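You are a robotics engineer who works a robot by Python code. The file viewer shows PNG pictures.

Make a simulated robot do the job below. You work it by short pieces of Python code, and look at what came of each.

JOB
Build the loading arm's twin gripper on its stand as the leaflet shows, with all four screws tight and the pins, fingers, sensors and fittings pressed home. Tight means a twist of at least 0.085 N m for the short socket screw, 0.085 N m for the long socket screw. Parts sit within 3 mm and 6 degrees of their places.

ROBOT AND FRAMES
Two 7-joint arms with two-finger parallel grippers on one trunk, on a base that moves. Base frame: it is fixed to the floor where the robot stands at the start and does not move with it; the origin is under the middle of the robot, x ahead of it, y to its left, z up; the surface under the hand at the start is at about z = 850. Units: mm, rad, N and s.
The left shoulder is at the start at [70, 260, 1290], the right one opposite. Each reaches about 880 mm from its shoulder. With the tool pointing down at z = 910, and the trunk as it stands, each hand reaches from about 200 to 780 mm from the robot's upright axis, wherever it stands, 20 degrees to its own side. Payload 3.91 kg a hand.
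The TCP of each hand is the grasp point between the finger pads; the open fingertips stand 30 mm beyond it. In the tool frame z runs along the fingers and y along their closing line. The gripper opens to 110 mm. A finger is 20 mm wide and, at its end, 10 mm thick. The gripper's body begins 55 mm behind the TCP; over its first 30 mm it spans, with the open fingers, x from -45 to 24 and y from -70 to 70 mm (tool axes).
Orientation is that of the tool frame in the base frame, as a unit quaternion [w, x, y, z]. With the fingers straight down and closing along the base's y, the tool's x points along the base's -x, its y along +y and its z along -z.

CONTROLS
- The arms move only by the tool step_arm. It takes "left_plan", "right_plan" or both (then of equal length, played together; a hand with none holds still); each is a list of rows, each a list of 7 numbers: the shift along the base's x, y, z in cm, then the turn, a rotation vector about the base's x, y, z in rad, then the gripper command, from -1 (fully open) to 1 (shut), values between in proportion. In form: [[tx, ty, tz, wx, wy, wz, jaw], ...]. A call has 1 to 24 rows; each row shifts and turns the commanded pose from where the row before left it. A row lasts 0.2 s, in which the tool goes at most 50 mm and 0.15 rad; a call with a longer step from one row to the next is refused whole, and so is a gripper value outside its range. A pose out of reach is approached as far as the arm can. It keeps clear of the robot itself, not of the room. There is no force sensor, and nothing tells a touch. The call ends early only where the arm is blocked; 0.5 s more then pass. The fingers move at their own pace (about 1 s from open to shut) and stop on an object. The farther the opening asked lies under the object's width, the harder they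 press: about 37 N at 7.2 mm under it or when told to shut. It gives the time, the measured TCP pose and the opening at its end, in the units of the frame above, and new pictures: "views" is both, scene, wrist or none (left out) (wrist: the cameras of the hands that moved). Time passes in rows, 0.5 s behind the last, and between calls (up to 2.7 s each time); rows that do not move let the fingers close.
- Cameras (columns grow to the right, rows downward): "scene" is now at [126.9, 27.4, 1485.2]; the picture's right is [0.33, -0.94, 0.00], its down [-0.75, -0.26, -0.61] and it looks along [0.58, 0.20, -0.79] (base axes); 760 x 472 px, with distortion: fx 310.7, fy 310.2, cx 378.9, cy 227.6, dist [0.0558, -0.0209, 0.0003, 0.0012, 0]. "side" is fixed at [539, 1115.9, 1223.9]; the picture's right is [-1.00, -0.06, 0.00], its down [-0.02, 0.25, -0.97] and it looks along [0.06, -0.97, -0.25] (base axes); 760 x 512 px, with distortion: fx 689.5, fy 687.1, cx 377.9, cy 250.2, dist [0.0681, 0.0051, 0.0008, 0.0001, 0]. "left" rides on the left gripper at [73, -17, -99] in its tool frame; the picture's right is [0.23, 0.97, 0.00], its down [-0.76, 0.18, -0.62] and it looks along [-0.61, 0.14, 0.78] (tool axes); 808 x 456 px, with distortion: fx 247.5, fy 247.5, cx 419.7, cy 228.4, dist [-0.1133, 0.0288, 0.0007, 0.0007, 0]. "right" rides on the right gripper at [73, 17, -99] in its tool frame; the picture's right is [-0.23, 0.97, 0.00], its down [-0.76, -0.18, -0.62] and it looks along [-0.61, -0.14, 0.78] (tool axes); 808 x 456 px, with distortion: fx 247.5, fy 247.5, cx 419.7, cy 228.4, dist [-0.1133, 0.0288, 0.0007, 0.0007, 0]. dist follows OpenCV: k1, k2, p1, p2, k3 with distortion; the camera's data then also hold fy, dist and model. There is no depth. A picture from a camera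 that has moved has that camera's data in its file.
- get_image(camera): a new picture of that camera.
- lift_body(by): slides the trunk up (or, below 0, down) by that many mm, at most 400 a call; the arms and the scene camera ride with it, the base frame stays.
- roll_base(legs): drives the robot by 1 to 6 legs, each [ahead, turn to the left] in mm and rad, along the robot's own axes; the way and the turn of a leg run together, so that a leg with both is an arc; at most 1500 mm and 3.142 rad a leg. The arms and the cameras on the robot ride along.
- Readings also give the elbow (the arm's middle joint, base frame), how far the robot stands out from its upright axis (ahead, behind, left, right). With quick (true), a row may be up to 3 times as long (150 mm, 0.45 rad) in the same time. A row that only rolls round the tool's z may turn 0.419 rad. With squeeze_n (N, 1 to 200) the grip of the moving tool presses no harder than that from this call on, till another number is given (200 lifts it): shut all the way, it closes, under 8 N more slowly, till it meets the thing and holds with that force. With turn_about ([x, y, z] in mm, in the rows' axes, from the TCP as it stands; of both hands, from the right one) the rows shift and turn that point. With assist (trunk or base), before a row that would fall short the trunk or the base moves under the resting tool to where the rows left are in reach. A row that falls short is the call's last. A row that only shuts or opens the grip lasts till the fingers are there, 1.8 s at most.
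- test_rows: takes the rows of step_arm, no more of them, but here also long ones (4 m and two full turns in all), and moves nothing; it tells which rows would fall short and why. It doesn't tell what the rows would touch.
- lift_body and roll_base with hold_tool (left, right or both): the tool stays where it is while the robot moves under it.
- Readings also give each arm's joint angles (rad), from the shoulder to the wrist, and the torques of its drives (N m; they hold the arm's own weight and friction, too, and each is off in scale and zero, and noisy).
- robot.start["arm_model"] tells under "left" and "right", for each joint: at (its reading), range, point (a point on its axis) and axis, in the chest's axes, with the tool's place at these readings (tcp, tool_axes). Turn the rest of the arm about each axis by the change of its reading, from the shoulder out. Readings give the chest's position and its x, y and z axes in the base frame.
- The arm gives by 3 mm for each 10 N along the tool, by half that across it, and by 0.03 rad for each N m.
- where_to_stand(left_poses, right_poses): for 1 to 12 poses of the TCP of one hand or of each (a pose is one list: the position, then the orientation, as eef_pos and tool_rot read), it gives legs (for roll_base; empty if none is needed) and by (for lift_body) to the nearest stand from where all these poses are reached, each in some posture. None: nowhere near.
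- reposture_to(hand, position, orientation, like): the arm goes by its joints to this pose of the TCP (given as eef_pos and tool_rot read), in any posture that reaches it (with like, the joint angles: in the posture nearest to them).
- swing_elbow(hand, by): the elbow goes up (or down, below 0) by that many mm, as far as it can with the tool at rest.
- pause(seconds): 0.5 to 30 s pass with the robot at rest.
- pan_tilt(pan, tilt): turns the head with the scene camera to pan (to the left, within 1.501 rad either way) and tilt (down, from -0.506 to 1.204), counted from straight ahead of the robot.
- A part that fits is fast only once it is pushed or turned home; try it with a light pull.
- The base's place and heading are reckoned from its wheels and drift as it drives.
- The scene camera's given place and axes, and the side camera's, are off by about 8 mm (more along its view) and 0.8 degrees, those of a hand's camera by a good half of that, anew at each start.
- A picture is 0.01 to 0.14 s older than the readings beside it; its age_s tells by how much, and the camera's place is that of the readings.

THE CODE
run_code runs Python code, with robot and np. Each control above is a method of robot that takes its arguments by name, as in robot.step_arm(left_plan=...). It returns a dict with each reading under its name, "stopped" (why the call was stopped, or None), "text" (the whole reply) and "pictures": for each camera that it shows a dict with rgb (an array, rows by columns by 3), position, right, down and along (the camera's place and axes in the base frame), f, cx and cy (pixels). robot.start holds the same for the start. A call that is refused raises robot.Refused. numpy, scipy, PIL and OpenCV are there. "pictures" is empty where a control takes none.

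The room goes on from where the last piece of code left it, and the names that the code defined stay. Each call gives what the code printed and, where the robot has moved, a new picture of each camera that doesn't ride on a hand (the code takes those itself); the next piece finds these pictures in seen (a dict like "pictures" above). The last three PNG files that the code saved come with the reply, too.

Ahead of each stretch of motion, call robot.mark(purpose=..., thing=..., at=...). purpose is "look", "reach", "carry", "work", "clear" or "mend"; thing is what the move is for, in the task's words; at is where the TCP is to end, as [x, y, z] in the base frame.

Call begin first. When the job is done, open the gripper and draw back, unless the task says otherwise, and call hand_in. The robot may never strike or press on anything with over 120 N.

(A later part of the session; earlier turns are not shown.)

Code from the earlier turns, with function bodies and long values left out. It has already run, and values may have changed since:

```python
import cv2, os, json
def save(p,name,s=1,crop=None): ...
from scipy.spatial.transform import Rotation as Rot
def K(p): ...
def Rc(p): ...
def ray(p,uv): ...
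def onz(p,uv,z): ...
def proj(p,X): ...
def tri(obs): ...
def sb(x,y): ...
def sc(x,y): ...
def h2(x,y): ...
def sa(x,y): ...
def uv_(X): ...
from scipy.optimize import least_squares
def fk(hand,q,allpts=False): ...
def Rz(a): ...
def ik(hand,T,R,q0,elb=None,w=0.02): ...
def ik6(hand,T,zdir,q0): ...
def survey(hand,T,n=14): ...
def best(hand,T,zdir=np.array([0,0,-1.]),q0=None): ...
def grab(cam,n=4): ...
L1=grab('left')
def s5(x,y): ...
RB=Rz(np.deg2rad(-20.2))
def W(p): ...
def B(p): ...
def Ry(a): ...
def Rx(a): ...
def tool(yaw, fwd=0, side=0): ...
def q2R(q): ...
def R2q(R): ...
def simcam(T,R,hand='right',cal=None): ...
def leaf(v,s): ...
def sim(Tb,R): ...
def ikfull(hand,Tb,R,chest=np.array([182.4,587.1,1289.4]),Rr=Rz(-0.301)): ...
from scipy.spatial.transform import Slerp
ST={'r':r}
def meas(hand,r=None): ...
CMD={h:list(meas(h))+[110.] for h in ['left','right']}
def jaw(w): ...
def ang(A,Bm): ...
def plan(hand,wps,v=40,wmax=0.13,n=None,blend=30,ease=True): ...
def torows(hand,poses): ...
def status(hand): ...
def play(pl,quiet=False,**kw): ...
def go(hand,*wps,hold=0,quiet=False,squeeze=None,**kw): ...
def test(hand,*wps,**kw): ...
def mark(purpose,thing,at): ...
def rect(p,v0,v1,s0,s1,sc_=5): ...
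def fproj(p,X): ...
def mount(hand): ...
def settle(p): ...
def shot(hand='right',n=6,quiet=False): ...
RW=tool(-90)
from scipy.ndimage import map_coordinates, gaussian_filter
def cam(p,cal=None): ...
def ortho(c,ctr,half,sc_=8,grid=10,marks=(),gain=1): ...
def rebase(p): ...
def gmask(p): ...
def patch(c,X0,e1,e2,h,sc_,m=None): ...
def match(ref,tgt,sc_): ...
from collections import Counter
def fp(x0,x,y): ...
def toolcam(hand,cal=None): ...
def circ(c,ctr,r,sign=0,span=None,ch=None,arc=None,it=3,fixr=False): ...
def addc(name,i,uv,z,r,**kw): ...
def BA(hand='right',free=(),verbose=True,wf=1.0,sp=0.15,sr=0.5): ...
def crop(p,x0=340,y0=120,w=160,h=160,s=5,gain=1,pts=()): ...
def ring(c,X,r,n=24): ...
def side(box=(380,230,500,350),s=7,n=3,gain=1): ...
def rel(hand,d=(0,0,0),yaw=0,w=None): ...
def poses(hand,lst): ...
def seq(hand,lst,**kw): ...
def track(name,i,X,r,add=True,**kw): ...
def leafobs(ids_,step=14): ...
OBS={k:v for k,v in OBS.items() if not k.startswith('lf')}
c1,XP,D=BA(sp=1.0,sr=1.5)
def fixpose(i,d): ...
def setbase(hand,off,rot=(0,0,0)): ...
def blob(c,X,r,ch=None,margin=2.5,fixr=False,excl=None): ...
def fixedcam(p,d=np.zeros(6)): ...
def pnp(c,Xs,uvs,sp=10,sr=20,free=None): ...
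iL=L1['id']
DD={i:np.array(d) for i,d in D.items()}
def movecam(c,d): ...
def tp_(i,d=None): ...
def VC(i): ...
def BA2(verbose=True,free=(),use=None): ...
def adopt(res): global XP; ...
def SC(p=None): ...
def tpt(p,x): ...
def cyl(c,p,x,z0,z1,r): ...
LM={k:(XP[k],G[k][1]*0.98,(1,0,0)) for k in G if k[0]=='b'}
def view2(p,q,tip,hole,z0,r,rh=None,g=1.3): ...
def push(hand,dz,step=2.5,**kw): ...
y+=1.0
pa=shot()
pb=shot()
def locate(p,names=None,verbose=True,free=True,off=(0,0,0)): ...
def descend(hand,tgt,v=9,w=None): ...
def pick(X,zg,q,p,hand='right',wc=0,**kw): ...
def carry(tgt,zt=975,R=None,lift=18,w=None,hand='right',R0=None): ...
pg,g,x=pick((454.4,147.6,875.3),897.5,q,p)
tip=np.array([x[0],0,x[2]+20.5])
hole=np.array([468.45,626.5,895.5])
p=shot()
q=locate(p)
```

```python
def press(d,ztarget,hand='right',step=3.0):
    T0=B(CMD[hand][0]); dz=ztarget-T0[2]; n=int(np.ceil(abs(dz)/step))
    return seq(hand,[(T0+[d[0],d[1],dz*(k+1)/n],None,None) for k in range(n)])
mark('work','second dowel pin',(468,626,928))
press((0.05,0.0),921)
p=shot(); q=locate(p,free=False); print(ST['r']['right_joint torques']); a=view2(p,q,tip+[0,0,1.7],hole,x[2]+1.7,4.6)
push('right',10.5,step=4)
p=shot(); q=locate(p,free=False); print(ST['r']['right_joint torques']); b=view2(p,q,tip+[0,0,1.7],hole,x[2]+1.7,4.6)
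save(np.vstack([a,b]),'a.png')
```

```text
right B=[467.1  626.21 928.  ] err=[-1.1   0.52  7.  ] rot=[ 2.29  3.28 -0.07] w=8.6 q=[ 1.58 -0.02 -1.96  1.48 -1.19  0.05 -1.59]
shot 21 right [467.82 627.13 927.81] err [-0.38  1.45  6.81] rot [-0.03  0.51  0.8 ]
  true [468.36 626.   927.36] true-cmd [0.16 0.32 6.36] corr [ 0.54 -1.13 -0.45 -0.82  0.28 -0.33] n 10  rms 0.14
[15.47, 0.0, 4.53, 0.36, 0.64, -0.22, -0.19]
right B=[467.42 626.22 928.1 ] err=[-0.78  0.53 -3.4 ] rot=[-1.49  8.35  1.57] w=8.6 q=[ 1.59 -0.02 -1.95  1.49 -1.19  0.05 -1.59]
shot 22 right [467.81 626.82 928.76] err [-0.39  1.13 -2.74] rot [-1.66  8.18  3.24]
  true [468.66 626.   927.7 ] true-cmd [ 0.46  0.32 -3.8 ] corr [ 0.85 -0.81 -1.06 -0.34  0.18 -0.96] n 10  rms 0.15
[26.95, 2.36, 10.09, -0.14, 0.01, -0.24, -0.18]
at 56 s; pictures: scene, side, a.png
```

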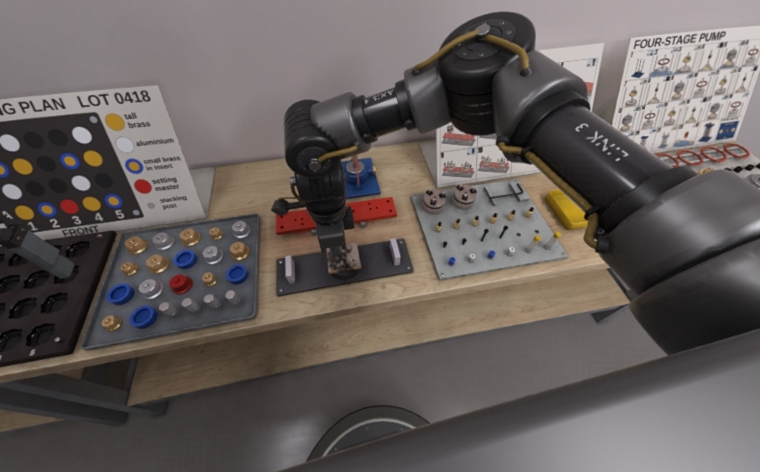

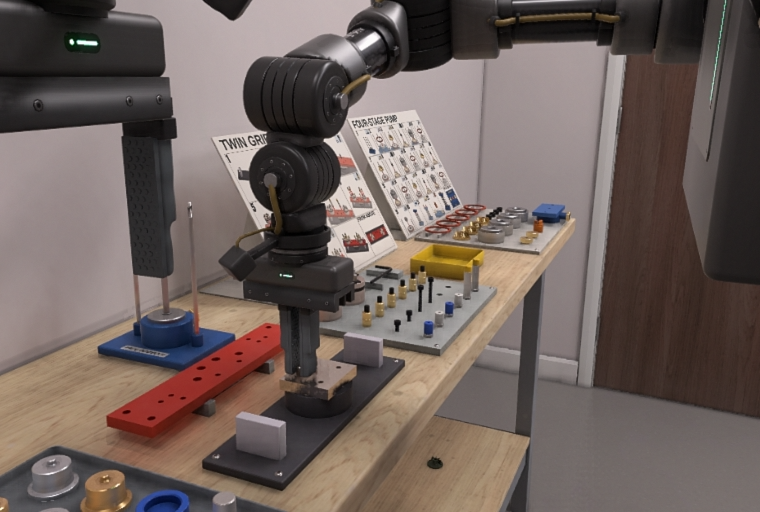

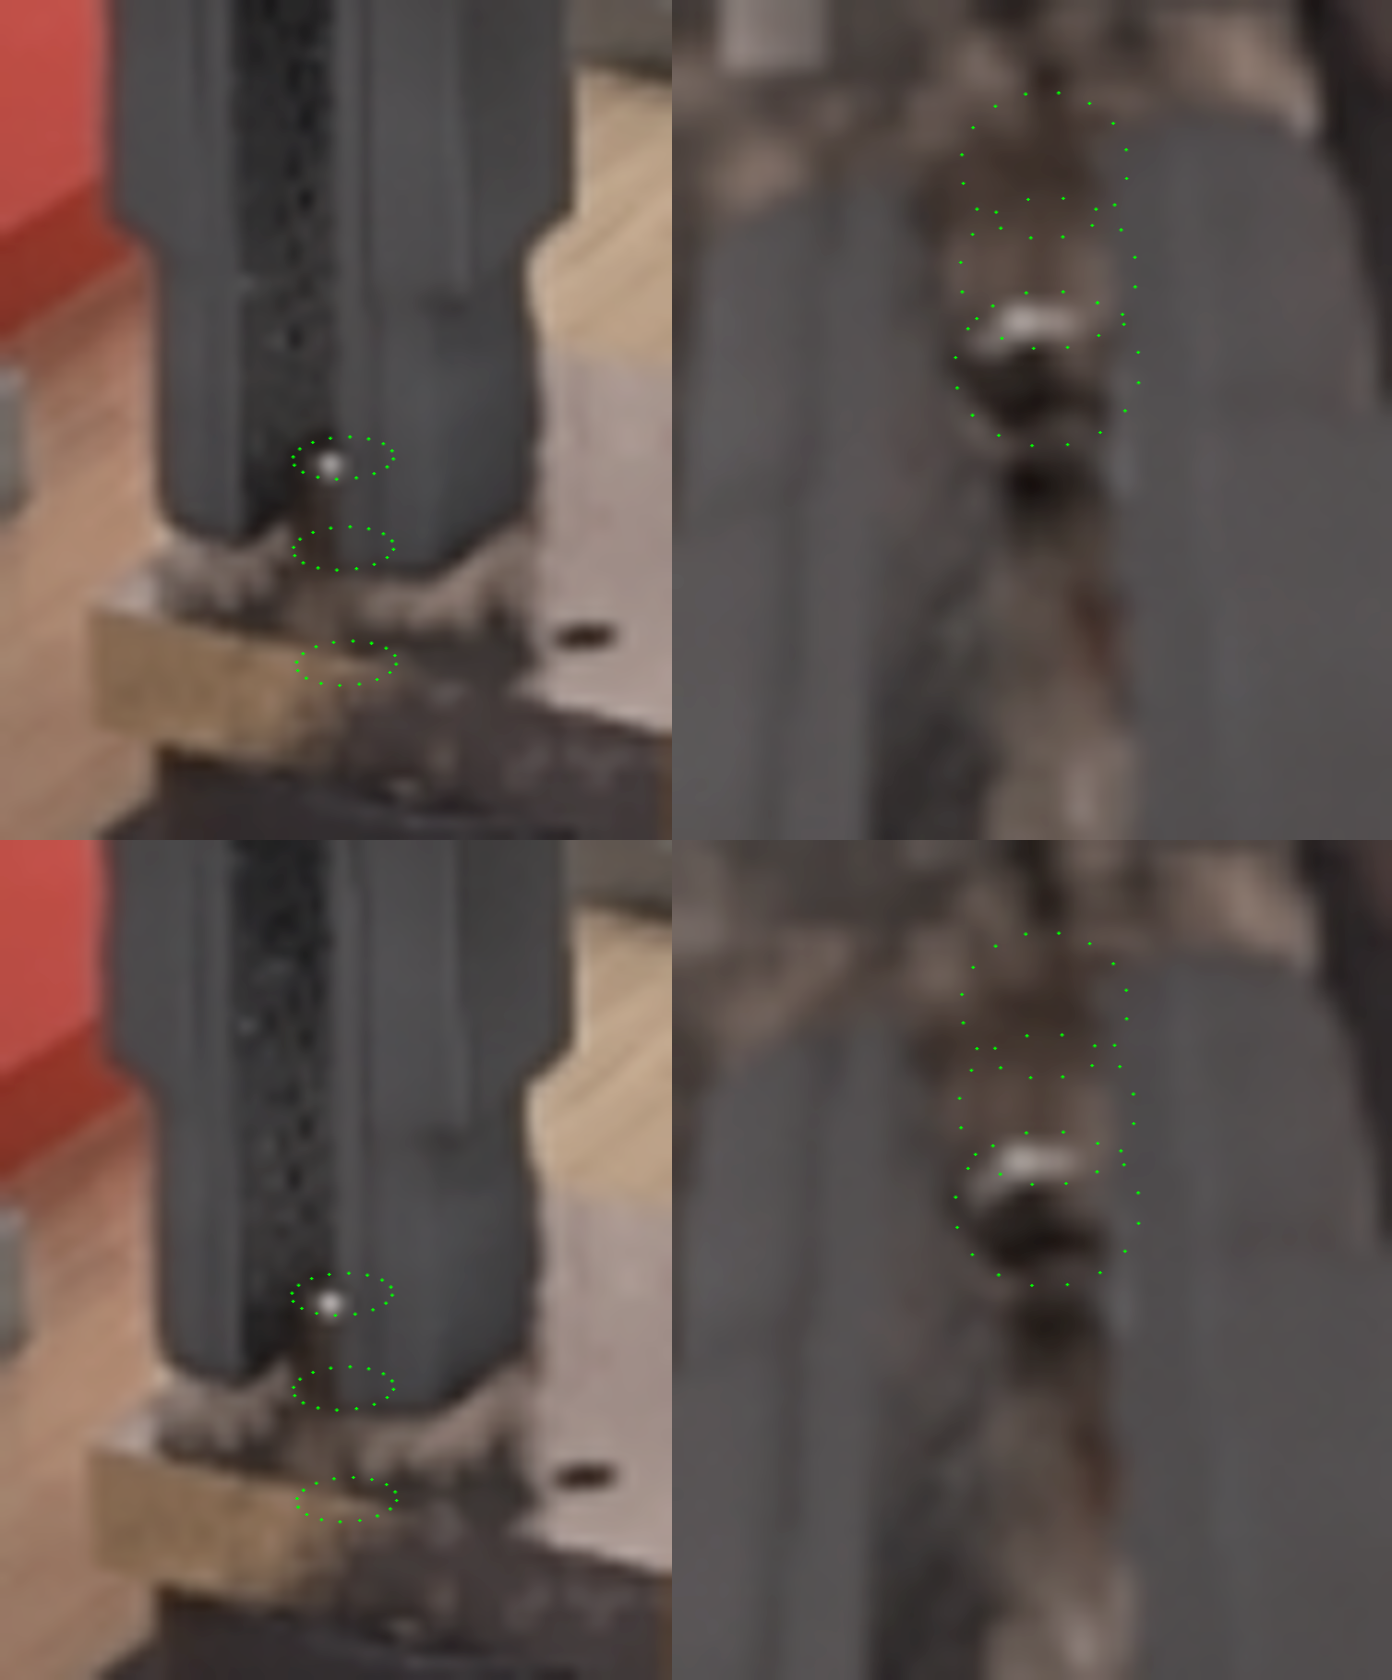

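```python
print('rod',tri([(VC('S'),(191,203)),(VC(iL),h2(48,562))]))
x,y,z=B(CMD['right'][0])
mark('reach','the red bar',(588.4,612.3,899.5))
print(test('right',((x,y,950),RW,20),((588.4,612.3,950),RW,80),((588.4,612.3,899),RW,80)))
pre=poses('right',[((x,y,928),None,20),(None,None,20)])
keep=CMD['right']; CMD['right']=list(pre[-1])
pl=plan('right',[((x,y,948),RW,24),((500,622,958),RW,78),((575,613,950),RW,78),((588.2,612.1,928),RW,78)],v=25); CMD['right']=keep
play({'right':pre+pl})
p=shot(); q=locate(p); save(p,'a.png',2)
```

```text
rod (array([ 675.01,  541.62, 1055.05]), [array([-1.2, -0.2]), array([-1.5, -0.7])])
every row is in reach
right B=[587.2  611.68 928.3 ] err=[-1.   -0.42  0.3 ] rot=[6.22 5.42 2.72] w=78.2 q=[ 1.57 -0.15 -2.12  0.85 -1.14  0.35 -2.01]
shot 23 right [587.49 611.19 927.82] err [-0.71 -0.91 -0.18] rot [6.01 3.39 1.96]
  true [588.25 612.12 927.61] true-cmd [ 0.05  0.02 -0.39] corr [ 0.75  0.93 -0.21  0.4  -0.27  0.04] n 10  rms 0.21
at 58 s; pictures: scene, side, a.png
```

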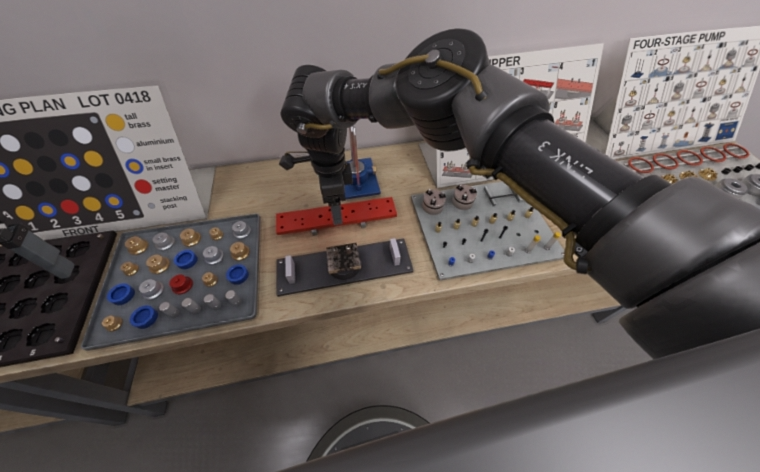

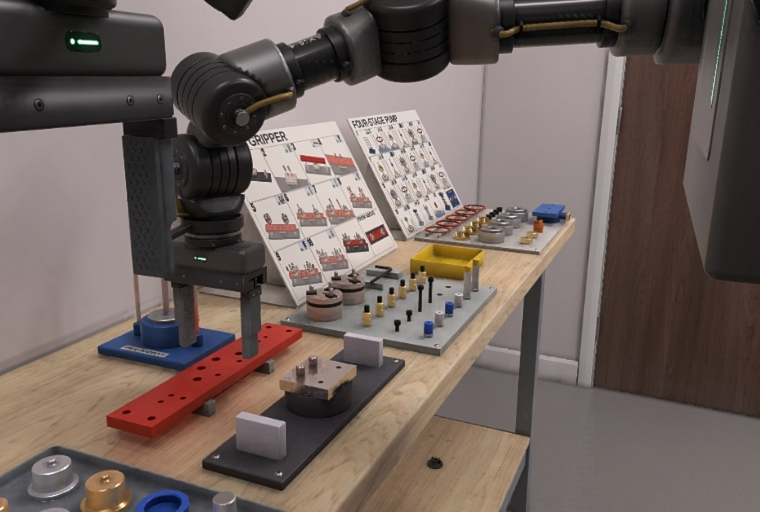

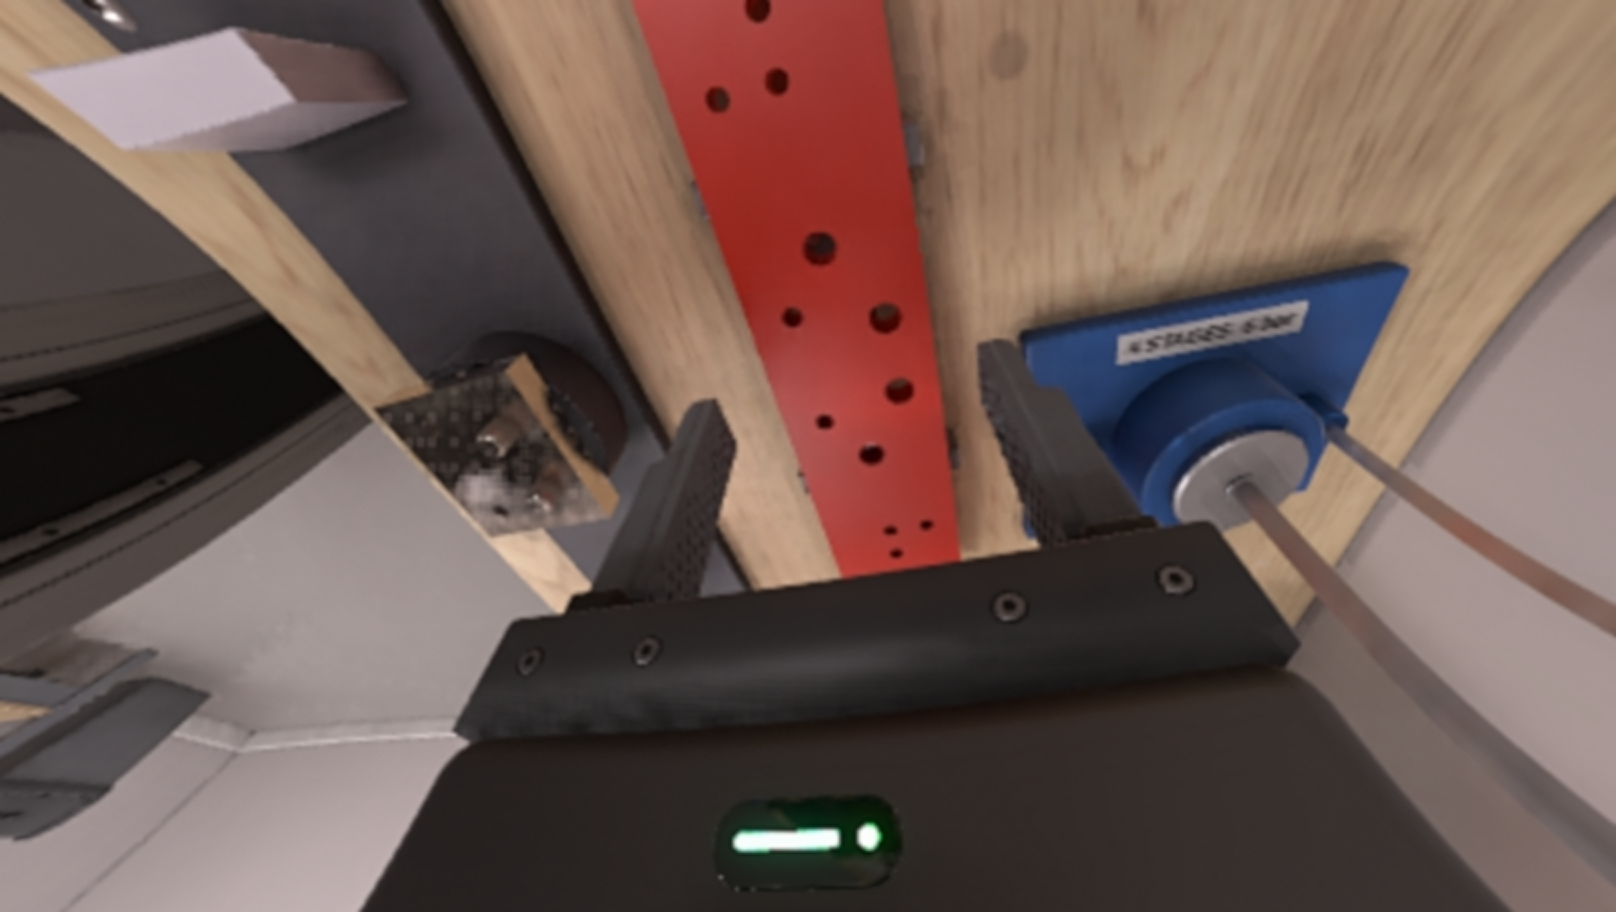

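```python
BHN={'lf':(16,132,4),'ln':(-16,132,4),'cl_a':(0,100.2,2.85),'cl':(0,84,2.85),'cl_b':(-16,84,2.85),'sl':(0,40,4.9),'scl':(-14,21,3.25),'pl':(15,14,4.9),'pr':(15,-14,4.9),'scr':(-14,-21,3.25),'sr':(0,-40,4.9),'cr_b':(16,-84,2.85),'cr':(0,-84,2.85),'cr_a':(0,-100.2,2.85),'rf':(16,-132,4),'rn':(-16,-132,4)}
def barfit(views,t0,R0,skip=(),masks=None,verbose=True):
    """pose of the bar's top centre from hole blobs in the given cameras"""
    t,R=np.array(t0,float),R0
    for it in range(3):
        ob=[]
        for n,c in enumerate(views):
            for k,(u,v,r_) in BHN.items():
                if k in skip: continue
                X_=t+R@[u,v,0]; uv=fproj(c,X_); H,Wd=c['rgb'].shape[:2]; dX=X_-c['position']
                if dX@c['along']<0.45*np.linalg.norm(dX) or not(6<uv[0]<Wd-6 and 6<uv[1]<H-6): continue
                if masks and masks[n] is not None and not masks[n][int(uv[1]),int(uv[0])]: continue
                px=c['rgb'][int(uv[1])-6:int(uv[1])+7,int(uv[0])-6:int(uv[0])+7].reshape(-1,3).astype(float)
                if np.mean(px[:,0]>1.5*px[:,1])<0.6: continue
                b=blob(c,X_,r_,ch=(1,0,0),margin=2.0)
                if b and np.linalg.norm(b[0]-X_)<(4,2,1.2)[it] and b[2]<0.12 and abs(b[1]-r_)<1: ob.append((n,k,fproj(c,b[0])))
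        def f(d):
            Rn=Rot.from_rotvec(d[3:]/1000).as_matrix()@R0
            return np.r_[np.concatenate([(fproj(views[n],t0+d[:3]+Rn@[*BHN[k][:2],0])-uv)/0.15 for n,k,uv in ob]),d[:3]/3,d[3:]/10]
        s=least_squares(f,np.zeros(6),loss='soft_l1',f_scale=2); t=t0+s.x[:3]; R=Rot.from_rotvec(s.x[3:]/1000).as_matrix()@R0
    if verbose: print('  bar',t,'rot',1000*Rot.from_matrix(R).as_rotvec(),dict(Counter(n for n,k,uv in ob)),'rms %.2f'%(0.15*np.sqrt(np.mean(s.fun[:-6]**2))),'sd',np.sqrt(np.diag(np.linalg.inv(s.jac.T@s.jac))))
    return t,R
pg,g,x=pick((588.4,612.3,877.35),899,q,p)
tb,Rb_=barfit([cam(g)],np.array([588.4,612.3,877.35]),np.eye(3),masks=[gmask(pg)])
tb_t=(tb-g['Tb'])@g['Rb']; Rb_t=g['Rb'].T@Rb_; print(tb_t)
BAR0=np.array([453.4,612.5,905.5])
mark('carry','the red bar',(453.4,612.5,927))
tgt=BAR0+[0,0,10.5+7]+(g['Tb']-tb)-[0.3,0.3,0]
Rcar=RB@Rx(0.005)@Ry(-0.002)@RB.T@RW
carry(tgt,zt=958,R=Rcar,lift=25)
p=shot(); q=locate(p,names=['white2'])
t1,R1_=barfit([cam(q)],q['Tb']+q['Rb']@tb_t,q['Rb']@Rb_t,masks=[gmask(p)]); print((t1-q['Tb'])@q['Rb'])
cs=SC(); t2,R2_=barfit([cs],t1,R1_)
save(p,'a.png',2); save(crop(cs,180,280,240,180,6),'b.png')
```

```text
right B=[587.49 613.81 899.4 ] err=[-0.88  1.53  0.2 ] rot=[-0.5   2.78  4.36] w=57.6 q=[ 1.52 -0.18 -2.16  0.78 -1.1   0.36 -2.04]
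shot 24 right [588.27 614.11 900.44] err [-0.1   1.82  1.24] rot [1.4  2.27 3.39]
  true [588.66 613.05 899.12] true-cmd [ 0.29  0.77 -0.07] corr [ 0.39 -1.06 -1.31 -0.09 -0.19 -1.43] n 8  rms 0.25
  part in tool [-0.78 -0.22 21.77]
  bar [588.47 612.38 877.49] rot [-0.68  3.2  -1.46] {0: 8} rms 0.31 sd [0.05 0.05 0.1  2.91 5.39 1.14]
[-0.7  -0.15 21.64]
right B=[453.43 615.   945.1 ] err=[0.14 2.12 0.46] rot=[-3.86  3.63  4.37] w=57.6 q=[ 1.61  0.04 -1.91  1.61 -1.23  0.02 -1.52]
shot 25 right [453.81 612.93 944.53] err [ 0.52  0.06 -0.1 ] rot [-0.71  4.69  2.45]
no landmarks [453.52 612.9  944.58]
  bar [453.21 612.32 923.02] rot [ 4.27 -4.09  1.83] {0: 6} rms 0.12 sd [0.05 0.05 0.11 3.08 5.78 1.11]
[-0.67 -0.25 21.57]
  bar [452.64 614.39 923.56] rot [ 4.85 -0.18 -0.81] {0: 10} rms 0.06 sd [0.83 1.49 0.74 1.46 3.92 1.58]
at 63 s; pictures: scene, side, a.png, b.png
```

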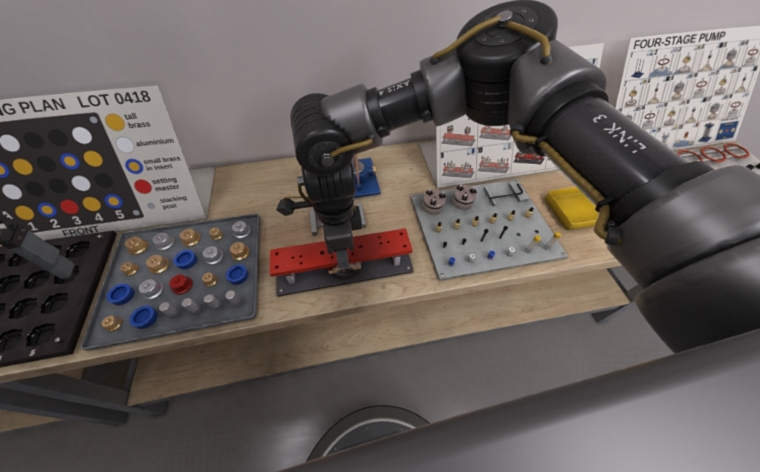

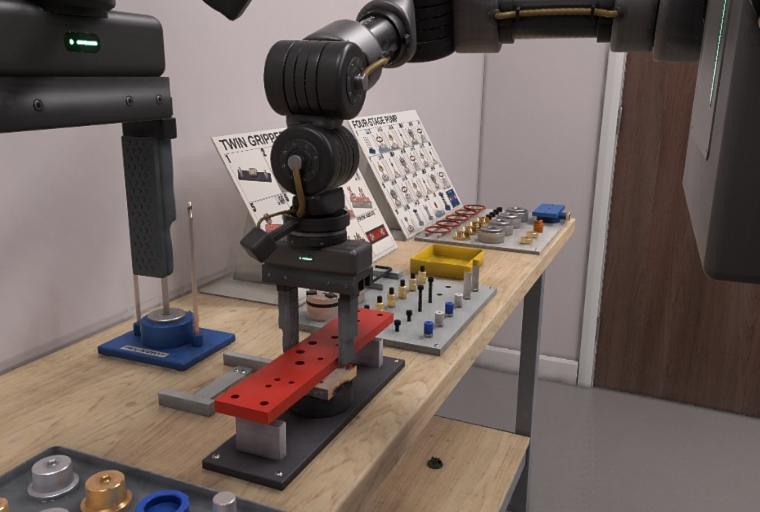

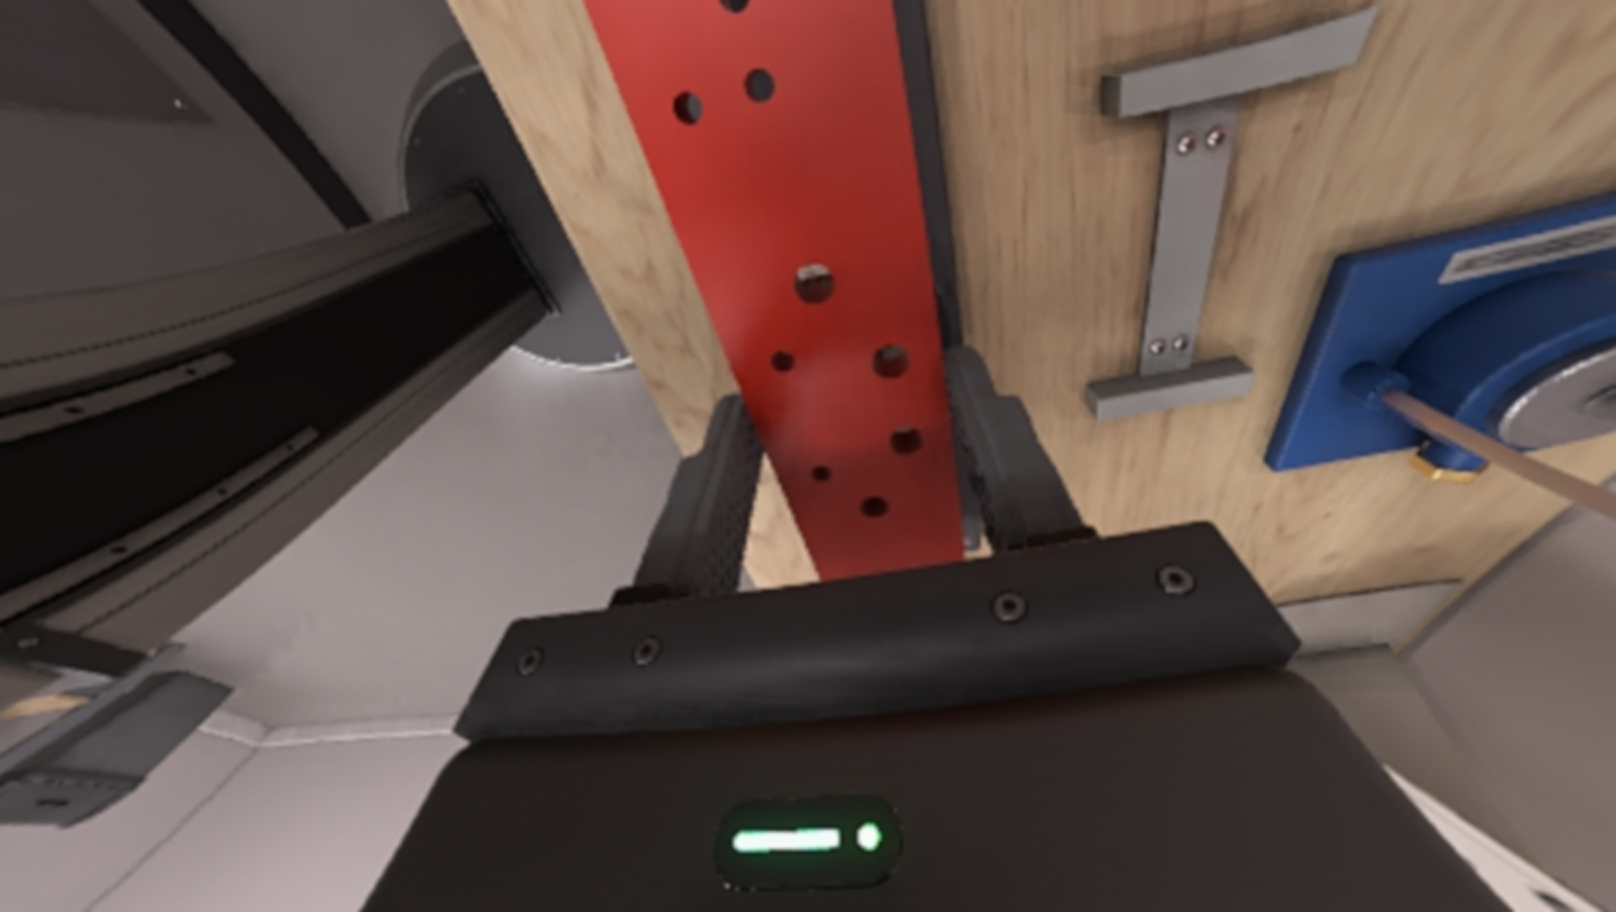

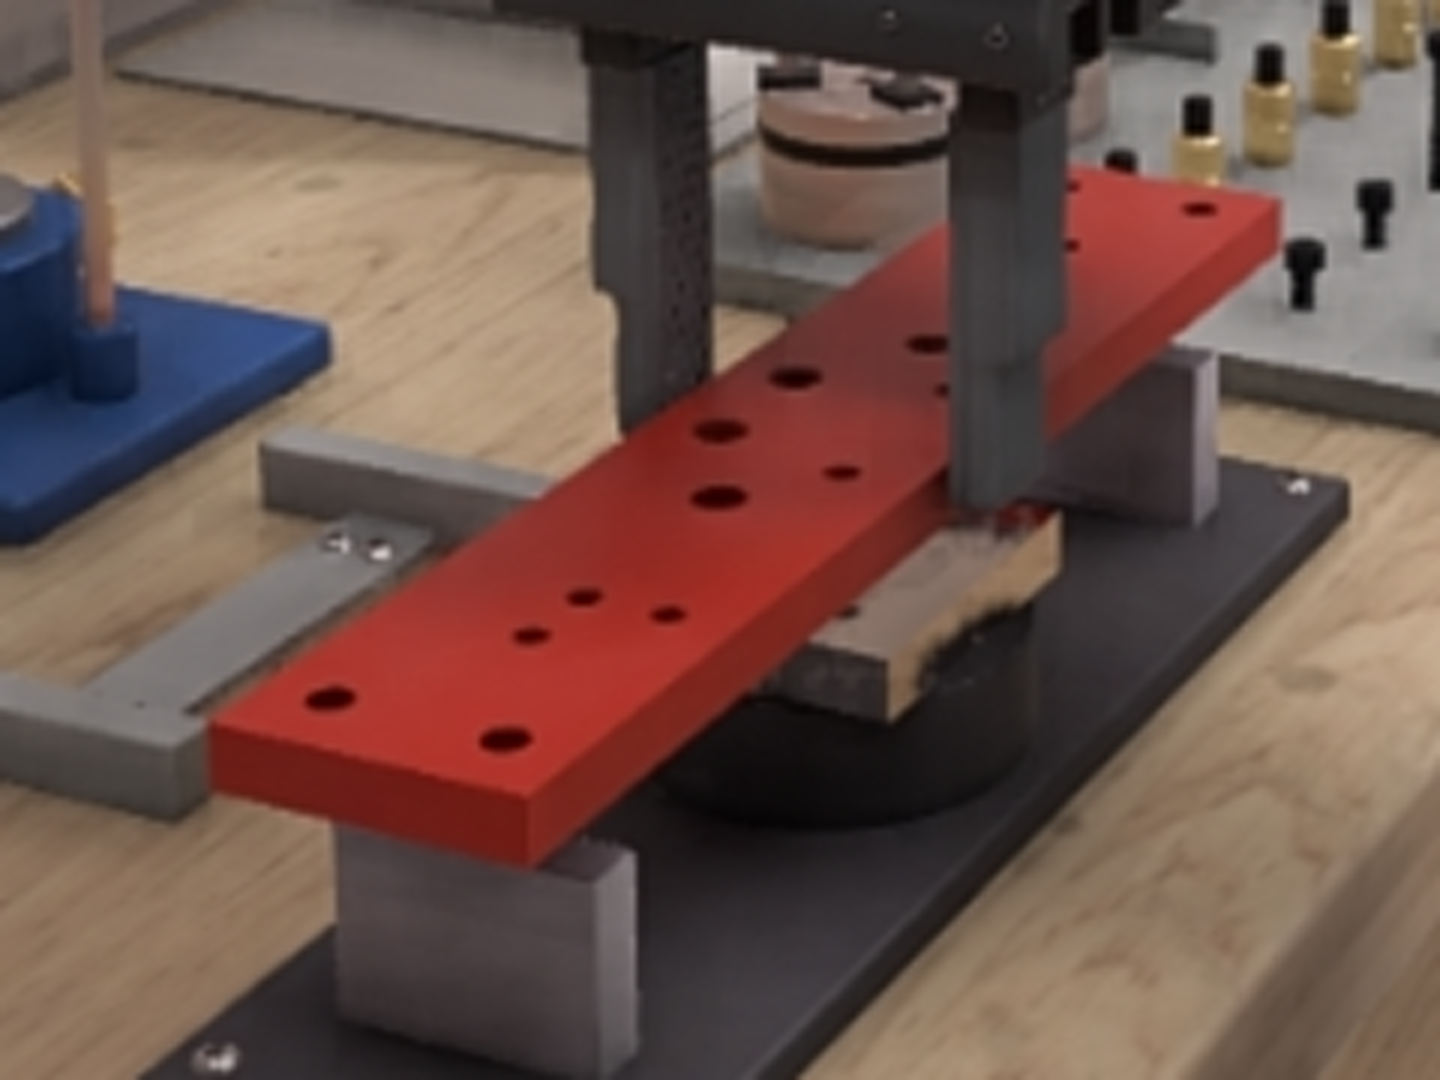

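```python
def relocate(c_ref,rgb,planes,mask=None):
    """pose of a static camera's new picture from patches of the old one"""
    g0=cv2.cvtColor(c_ref['rgb'],cv2.COLOR_RGB2GRAY); g1=cv2.cvtColor(rgb,cv2.COLOR_RGB2GRAY)
    hp=lambda g:np.clip(128+2*(g.astype(float)-gaussian_filter(g.astype(float),4))*(120/(gaussian_filter(g.astype(float),8)+20)),0,255).astype(np.uint8)
    g0,g1=hp(g0),hp(g1)
    pts=cv2.goodFeaturesToTrack(g0,300,0.05,6,mask=mask)
    p1,st,er=cv2.calcOpticalFlowPyrLK(g0,g1,pts,None,winSize=(13,13),maxLevel=2)
    ok=(st.ravel()==1)&(er.ravel()<6); a=pts[ok,0].astype(float); b=p1[ok,0].astype(float)
    Xs=onz(c_ref,a,planes); k=(np.linalg.norm(Xs-c_ref['position'],axis=1)<1100)&(Xs[:,0]>375)&(Xs[:,0]<680)&(np.linalg.norm(a-b,axis=1)<8)
    c,d,e=pnp(c_ref,Xs[k],b[k],sp=3,sr=4); print('  relocate',k.sum(),d,'rms %.2f'%np.median(np.abs(fproj(c,Xs[k])-b[k])))
    return dict(c,rgb=rgb)
mL=gmask(L1)
cl=relocate(VC(iL),grab('left',8)['rgb'],865,mL)
cc=relocate(VC('C'),grab('scene',4)['rgb'],862)
t2,R2_=barfit([cs,cl],t1,R1_,masks=[None,mL]); t3,R3_=barfit([cs,cc],t1,R1_); t2,R2_=barfit([cs,cl,cc],t1,R1_,masks=[None,mL,None])
for k in ('pl','pr'): print(t2+R2_@[*BHN[k][:2],-12])
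```

```text
relocate 86 [ 0.4   0.08 -0.19 -0.23  0.22 -0.14] rms 0.06
  relocate 27 [ 1.02  0.57 -3.24 -0.39  1.21 -0.27] rms 0.04
  bar [453.3  613.12 922.99] rot [ 3.66  1.92 -1.09] {0: 10, 1: 12} rms 0.14 sd [0.11 0.19 0.13 0.56 3.15 0.56]
  bar [453.4  613.08 922.93] rot [ 3.58 -0.39 -1.79] {0: 10, 1: 13} rms 0.07 sd [0.08 0.09 0.08 0.74 3.78 0.68]
  bar [453.33 613.08 922.98] rot [ 3.59  2.16 -1.14] {0: 10, 1: 12, 2: 13} rms 0.12 sd [0.06 0.08 0.07 0.51 3.08 0.47]
[468.32 627.1  911.  ]
[468.29 599.1  910.9 ]
at 63 s; pictures: none, as the robot has not moved
```

```python
T0=B(CMD['right'][0]); Rn=RB@Rx(-0.003)@RB.T@CMD['right'][1]
seq('right',[(T0+[0.05,-0.6,-dz],Rn,None) for dz in (2,4.5,7,10,13,16,19)])
p=shot(); q=locate(p,names=['white2'],free=False)
cs=SC(); cl=relocate(VC(iL),grab('left',8)['rgb'],865,mL); cc=relocate(VC('C'),grab('scene',4)['rgb'],862)
t2,R2_=barfit([cs,cl,cc],np.array([453.4,612.5,q['Tb'][2]-21.6]),np.eye(3),masks=[None,mL,None]); print(ST['r']['right_joint torques'])
save(crop(cs,180,290,240,180,6),'b.png')
```

```text
right B=[453.62 613.89 929.8 ] err=[0.28 1.62 4.16] rot=[-2.5   4.78  4.36] w=57.6 q=[ 1.58  0.03 -1.93  1.58 -1.21  0.01 -1.54]
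shot 26 right [453.31 614.95 929.46] err [-0.03  2.68  3.83] rot [0.04 2.65 1.2 ]
no landmarks [453.32 614.5  929.46]
  relocate 75 [-0.94  0.37  0.07 -0.07 -1.2   0.06] rms 0.08
  relocate 35 [-0.68 -0.16 -2.86  0.24  0.03  0.37] rms 0.05
  bar [453.89 612.79 907.4 ] rot [ 0.33  0.8  -2.03] {0: 8, 1: 9, 2: 14} rms 0.10 sd [0.06 0.08 0.08 0.67 4.22 0.59]
[20.2, 1.35, 6.8, 0.17, 0.02, -0.54, -0.27]
at 64 s; pictures: scene, side, b.png
```

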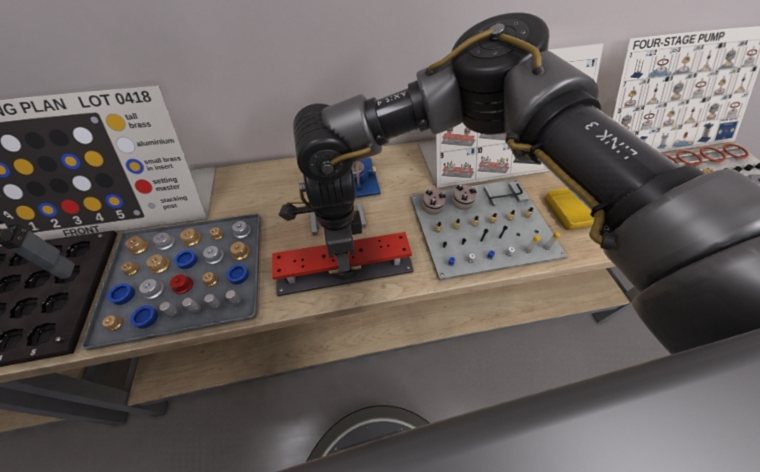

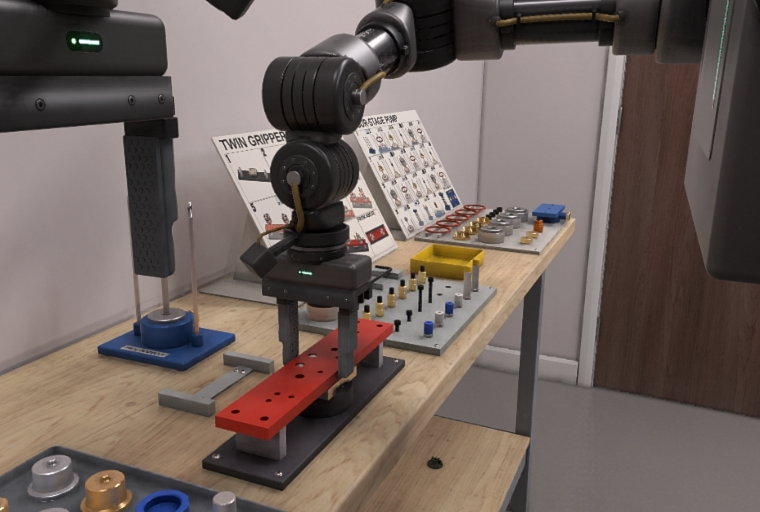

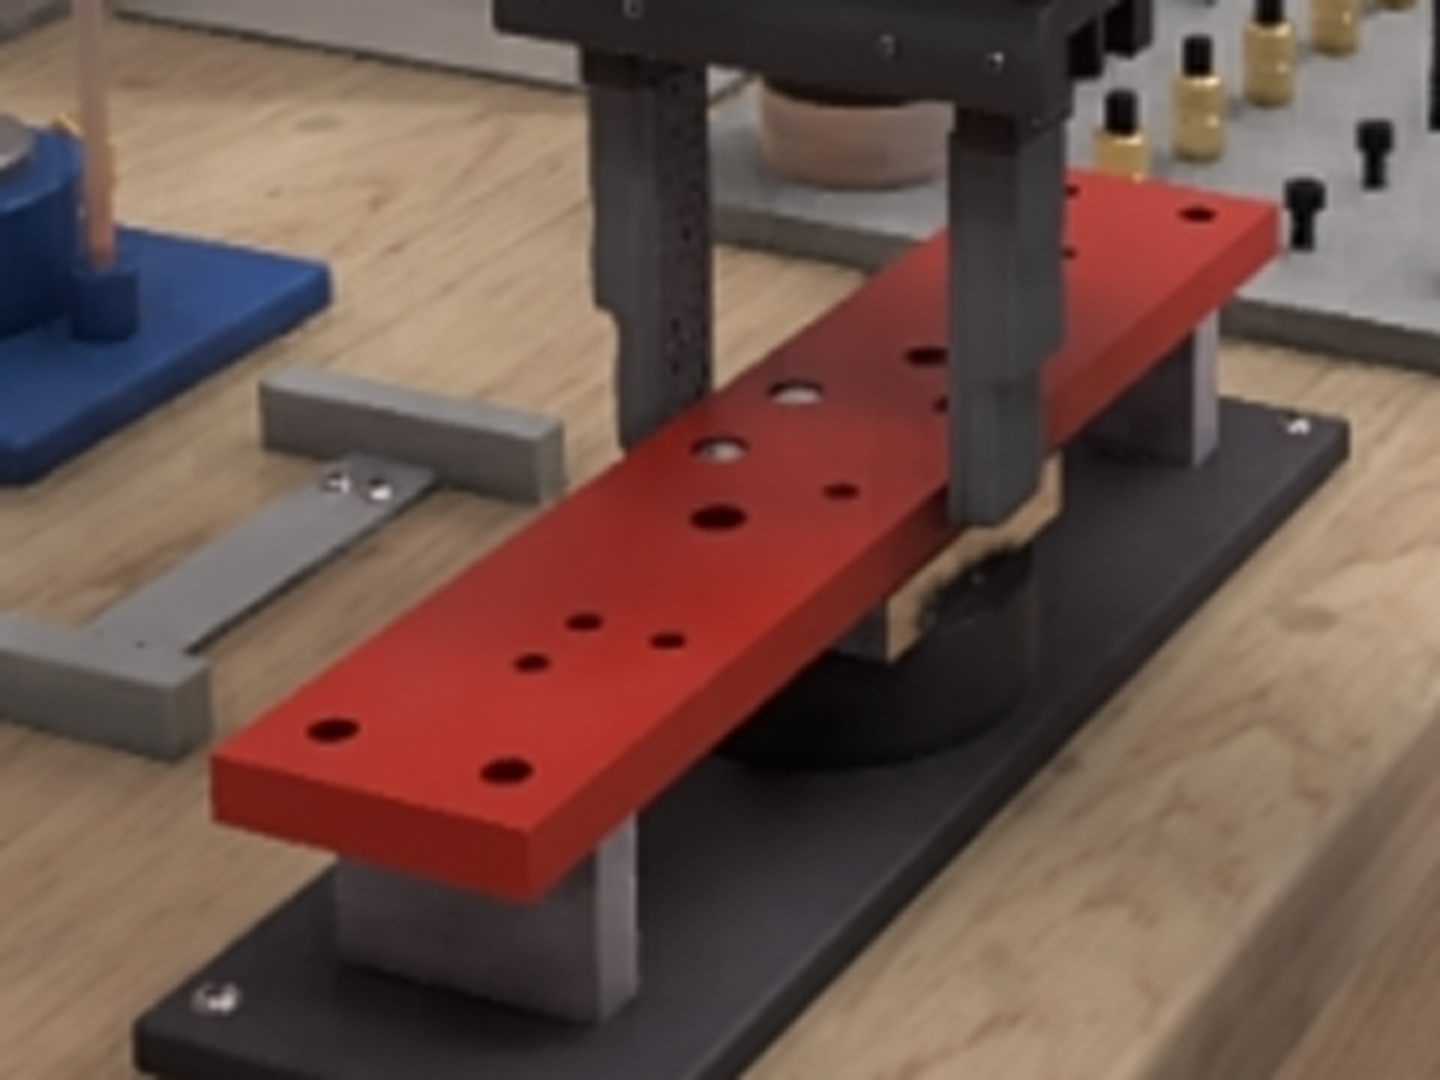

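```python
def leave(dz0,wopen,tgt,wnext,zt=975,R=None,hand='right',up=22,hold=1):
    """unload, open, rise and go on to the next hover in one motion"""
    T0=B(CMD[hand][0])+[0,0,dz0]; R=RW if R is None else R; tgt=np.array(tgt,float)
    pre=poses(hand,[(T0,None,wopen)]+[(None,None,wopen)]*hold+[(T0+[0,0,up*0.35],None,wopen),(T0+[0,0,up],None,wopen)])
    keep=CMD[hand]; CMD[hand]=list(pre[-1]); R0=CMD[hand][1]; sl=Slerp([0,1],Rot.from_matrix([R0,R]))
    dxy=np.r_[(tgt-T0)[:2],0]; L=np.linalg.norm(dxy); e=dxy/max(L,1e-6); a=min(45,L/3); z0=T0[2]+up; zt=max(zt,z0); wps=[]
    if zt-z0>20: wps.append((np.r_[T0[:2]+e[:2]*2,z0+(zt-z0)*0.7],R0,wopen))
    wps+=[(np.r_[T0[:2]+e[:2]*a,zt],sl(0.1).as_matrix(),wopen),(np.r_[tgt[:2]-e[:2]*a,zt],sl(0.9).as_matrix(),wnext)]
    if zt-tgt[2]>15: wps.append((np.r_[tgt[:2]-e[:2]*2,tgt[2]+(zt-tgt[2])*0.65],R,wnext))
    pl=plan(hand,wps+[(tgt,R,wnext)]); CMD[hand]=keep
    return play({hand:pre+pl})
for k in list(LM):
    if k.startswith('b_'): del LM[k]
mark('reach','first short socket screw',(454.5,377.6,900))
leave(3,70,(454.5,377.6,925),20,zt=965)
p=shot(); q=locate(p)
cs=SC(); cl=relocate(VC(iL),grab('left',8)['rgb'],865,mL); cc=relocate(VC('C'),grab('scene',4)['rgb'],862)
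tB,RBar=barfit([cs,cl,cc,cam(q)],np.array([453.6,612.6,907.4]),np.eye(3),masks=[None,mL,None,gmask(p)],skip=('pl','pr'))
save(p,'a.png',2); save(np.hstack([ortho(cam(q),(455,355,877),(60,45),8,marks=[(454.5,377.6,4.6),(454.5,331.6,4.6)]),crop(cs,380,270,60,80,12,1.5)]),'b.png')
```

```text
right B=[452.36 376.67 925.7 ] err=[-2.14 -0.93  0.7 ] rot=[2.29 3.28 2.72] w=20.6 q=[ 1.6   0.62 -2.03  1.9  -1.14 -0.11 -1.85]
shot 27 right [452.46 377.99 925.16] err [-2.04  0.39  0.16] rot [3.05 4.95 2.  ]
no landmarks [453.6  377.77 925.08]
  relocate 55 [ 0.55  0.23 -0.41 -0.14  1.48  0.33] rms 0.08
  relocate 15 [ 0.51  0.59  5.79 -0.39  0.52  0.06] rms 0.06
  bar [453.79 612.86 907.57] rot [-0.18  2.5  -1.6 ] {0: 14, 1: 11, 2: 14} rms 0.08 sd [0.05 0.08 0.06 0.43 3.11 0.4 ]
at 67 s; pictures: scene, side, a.png, b.png
```

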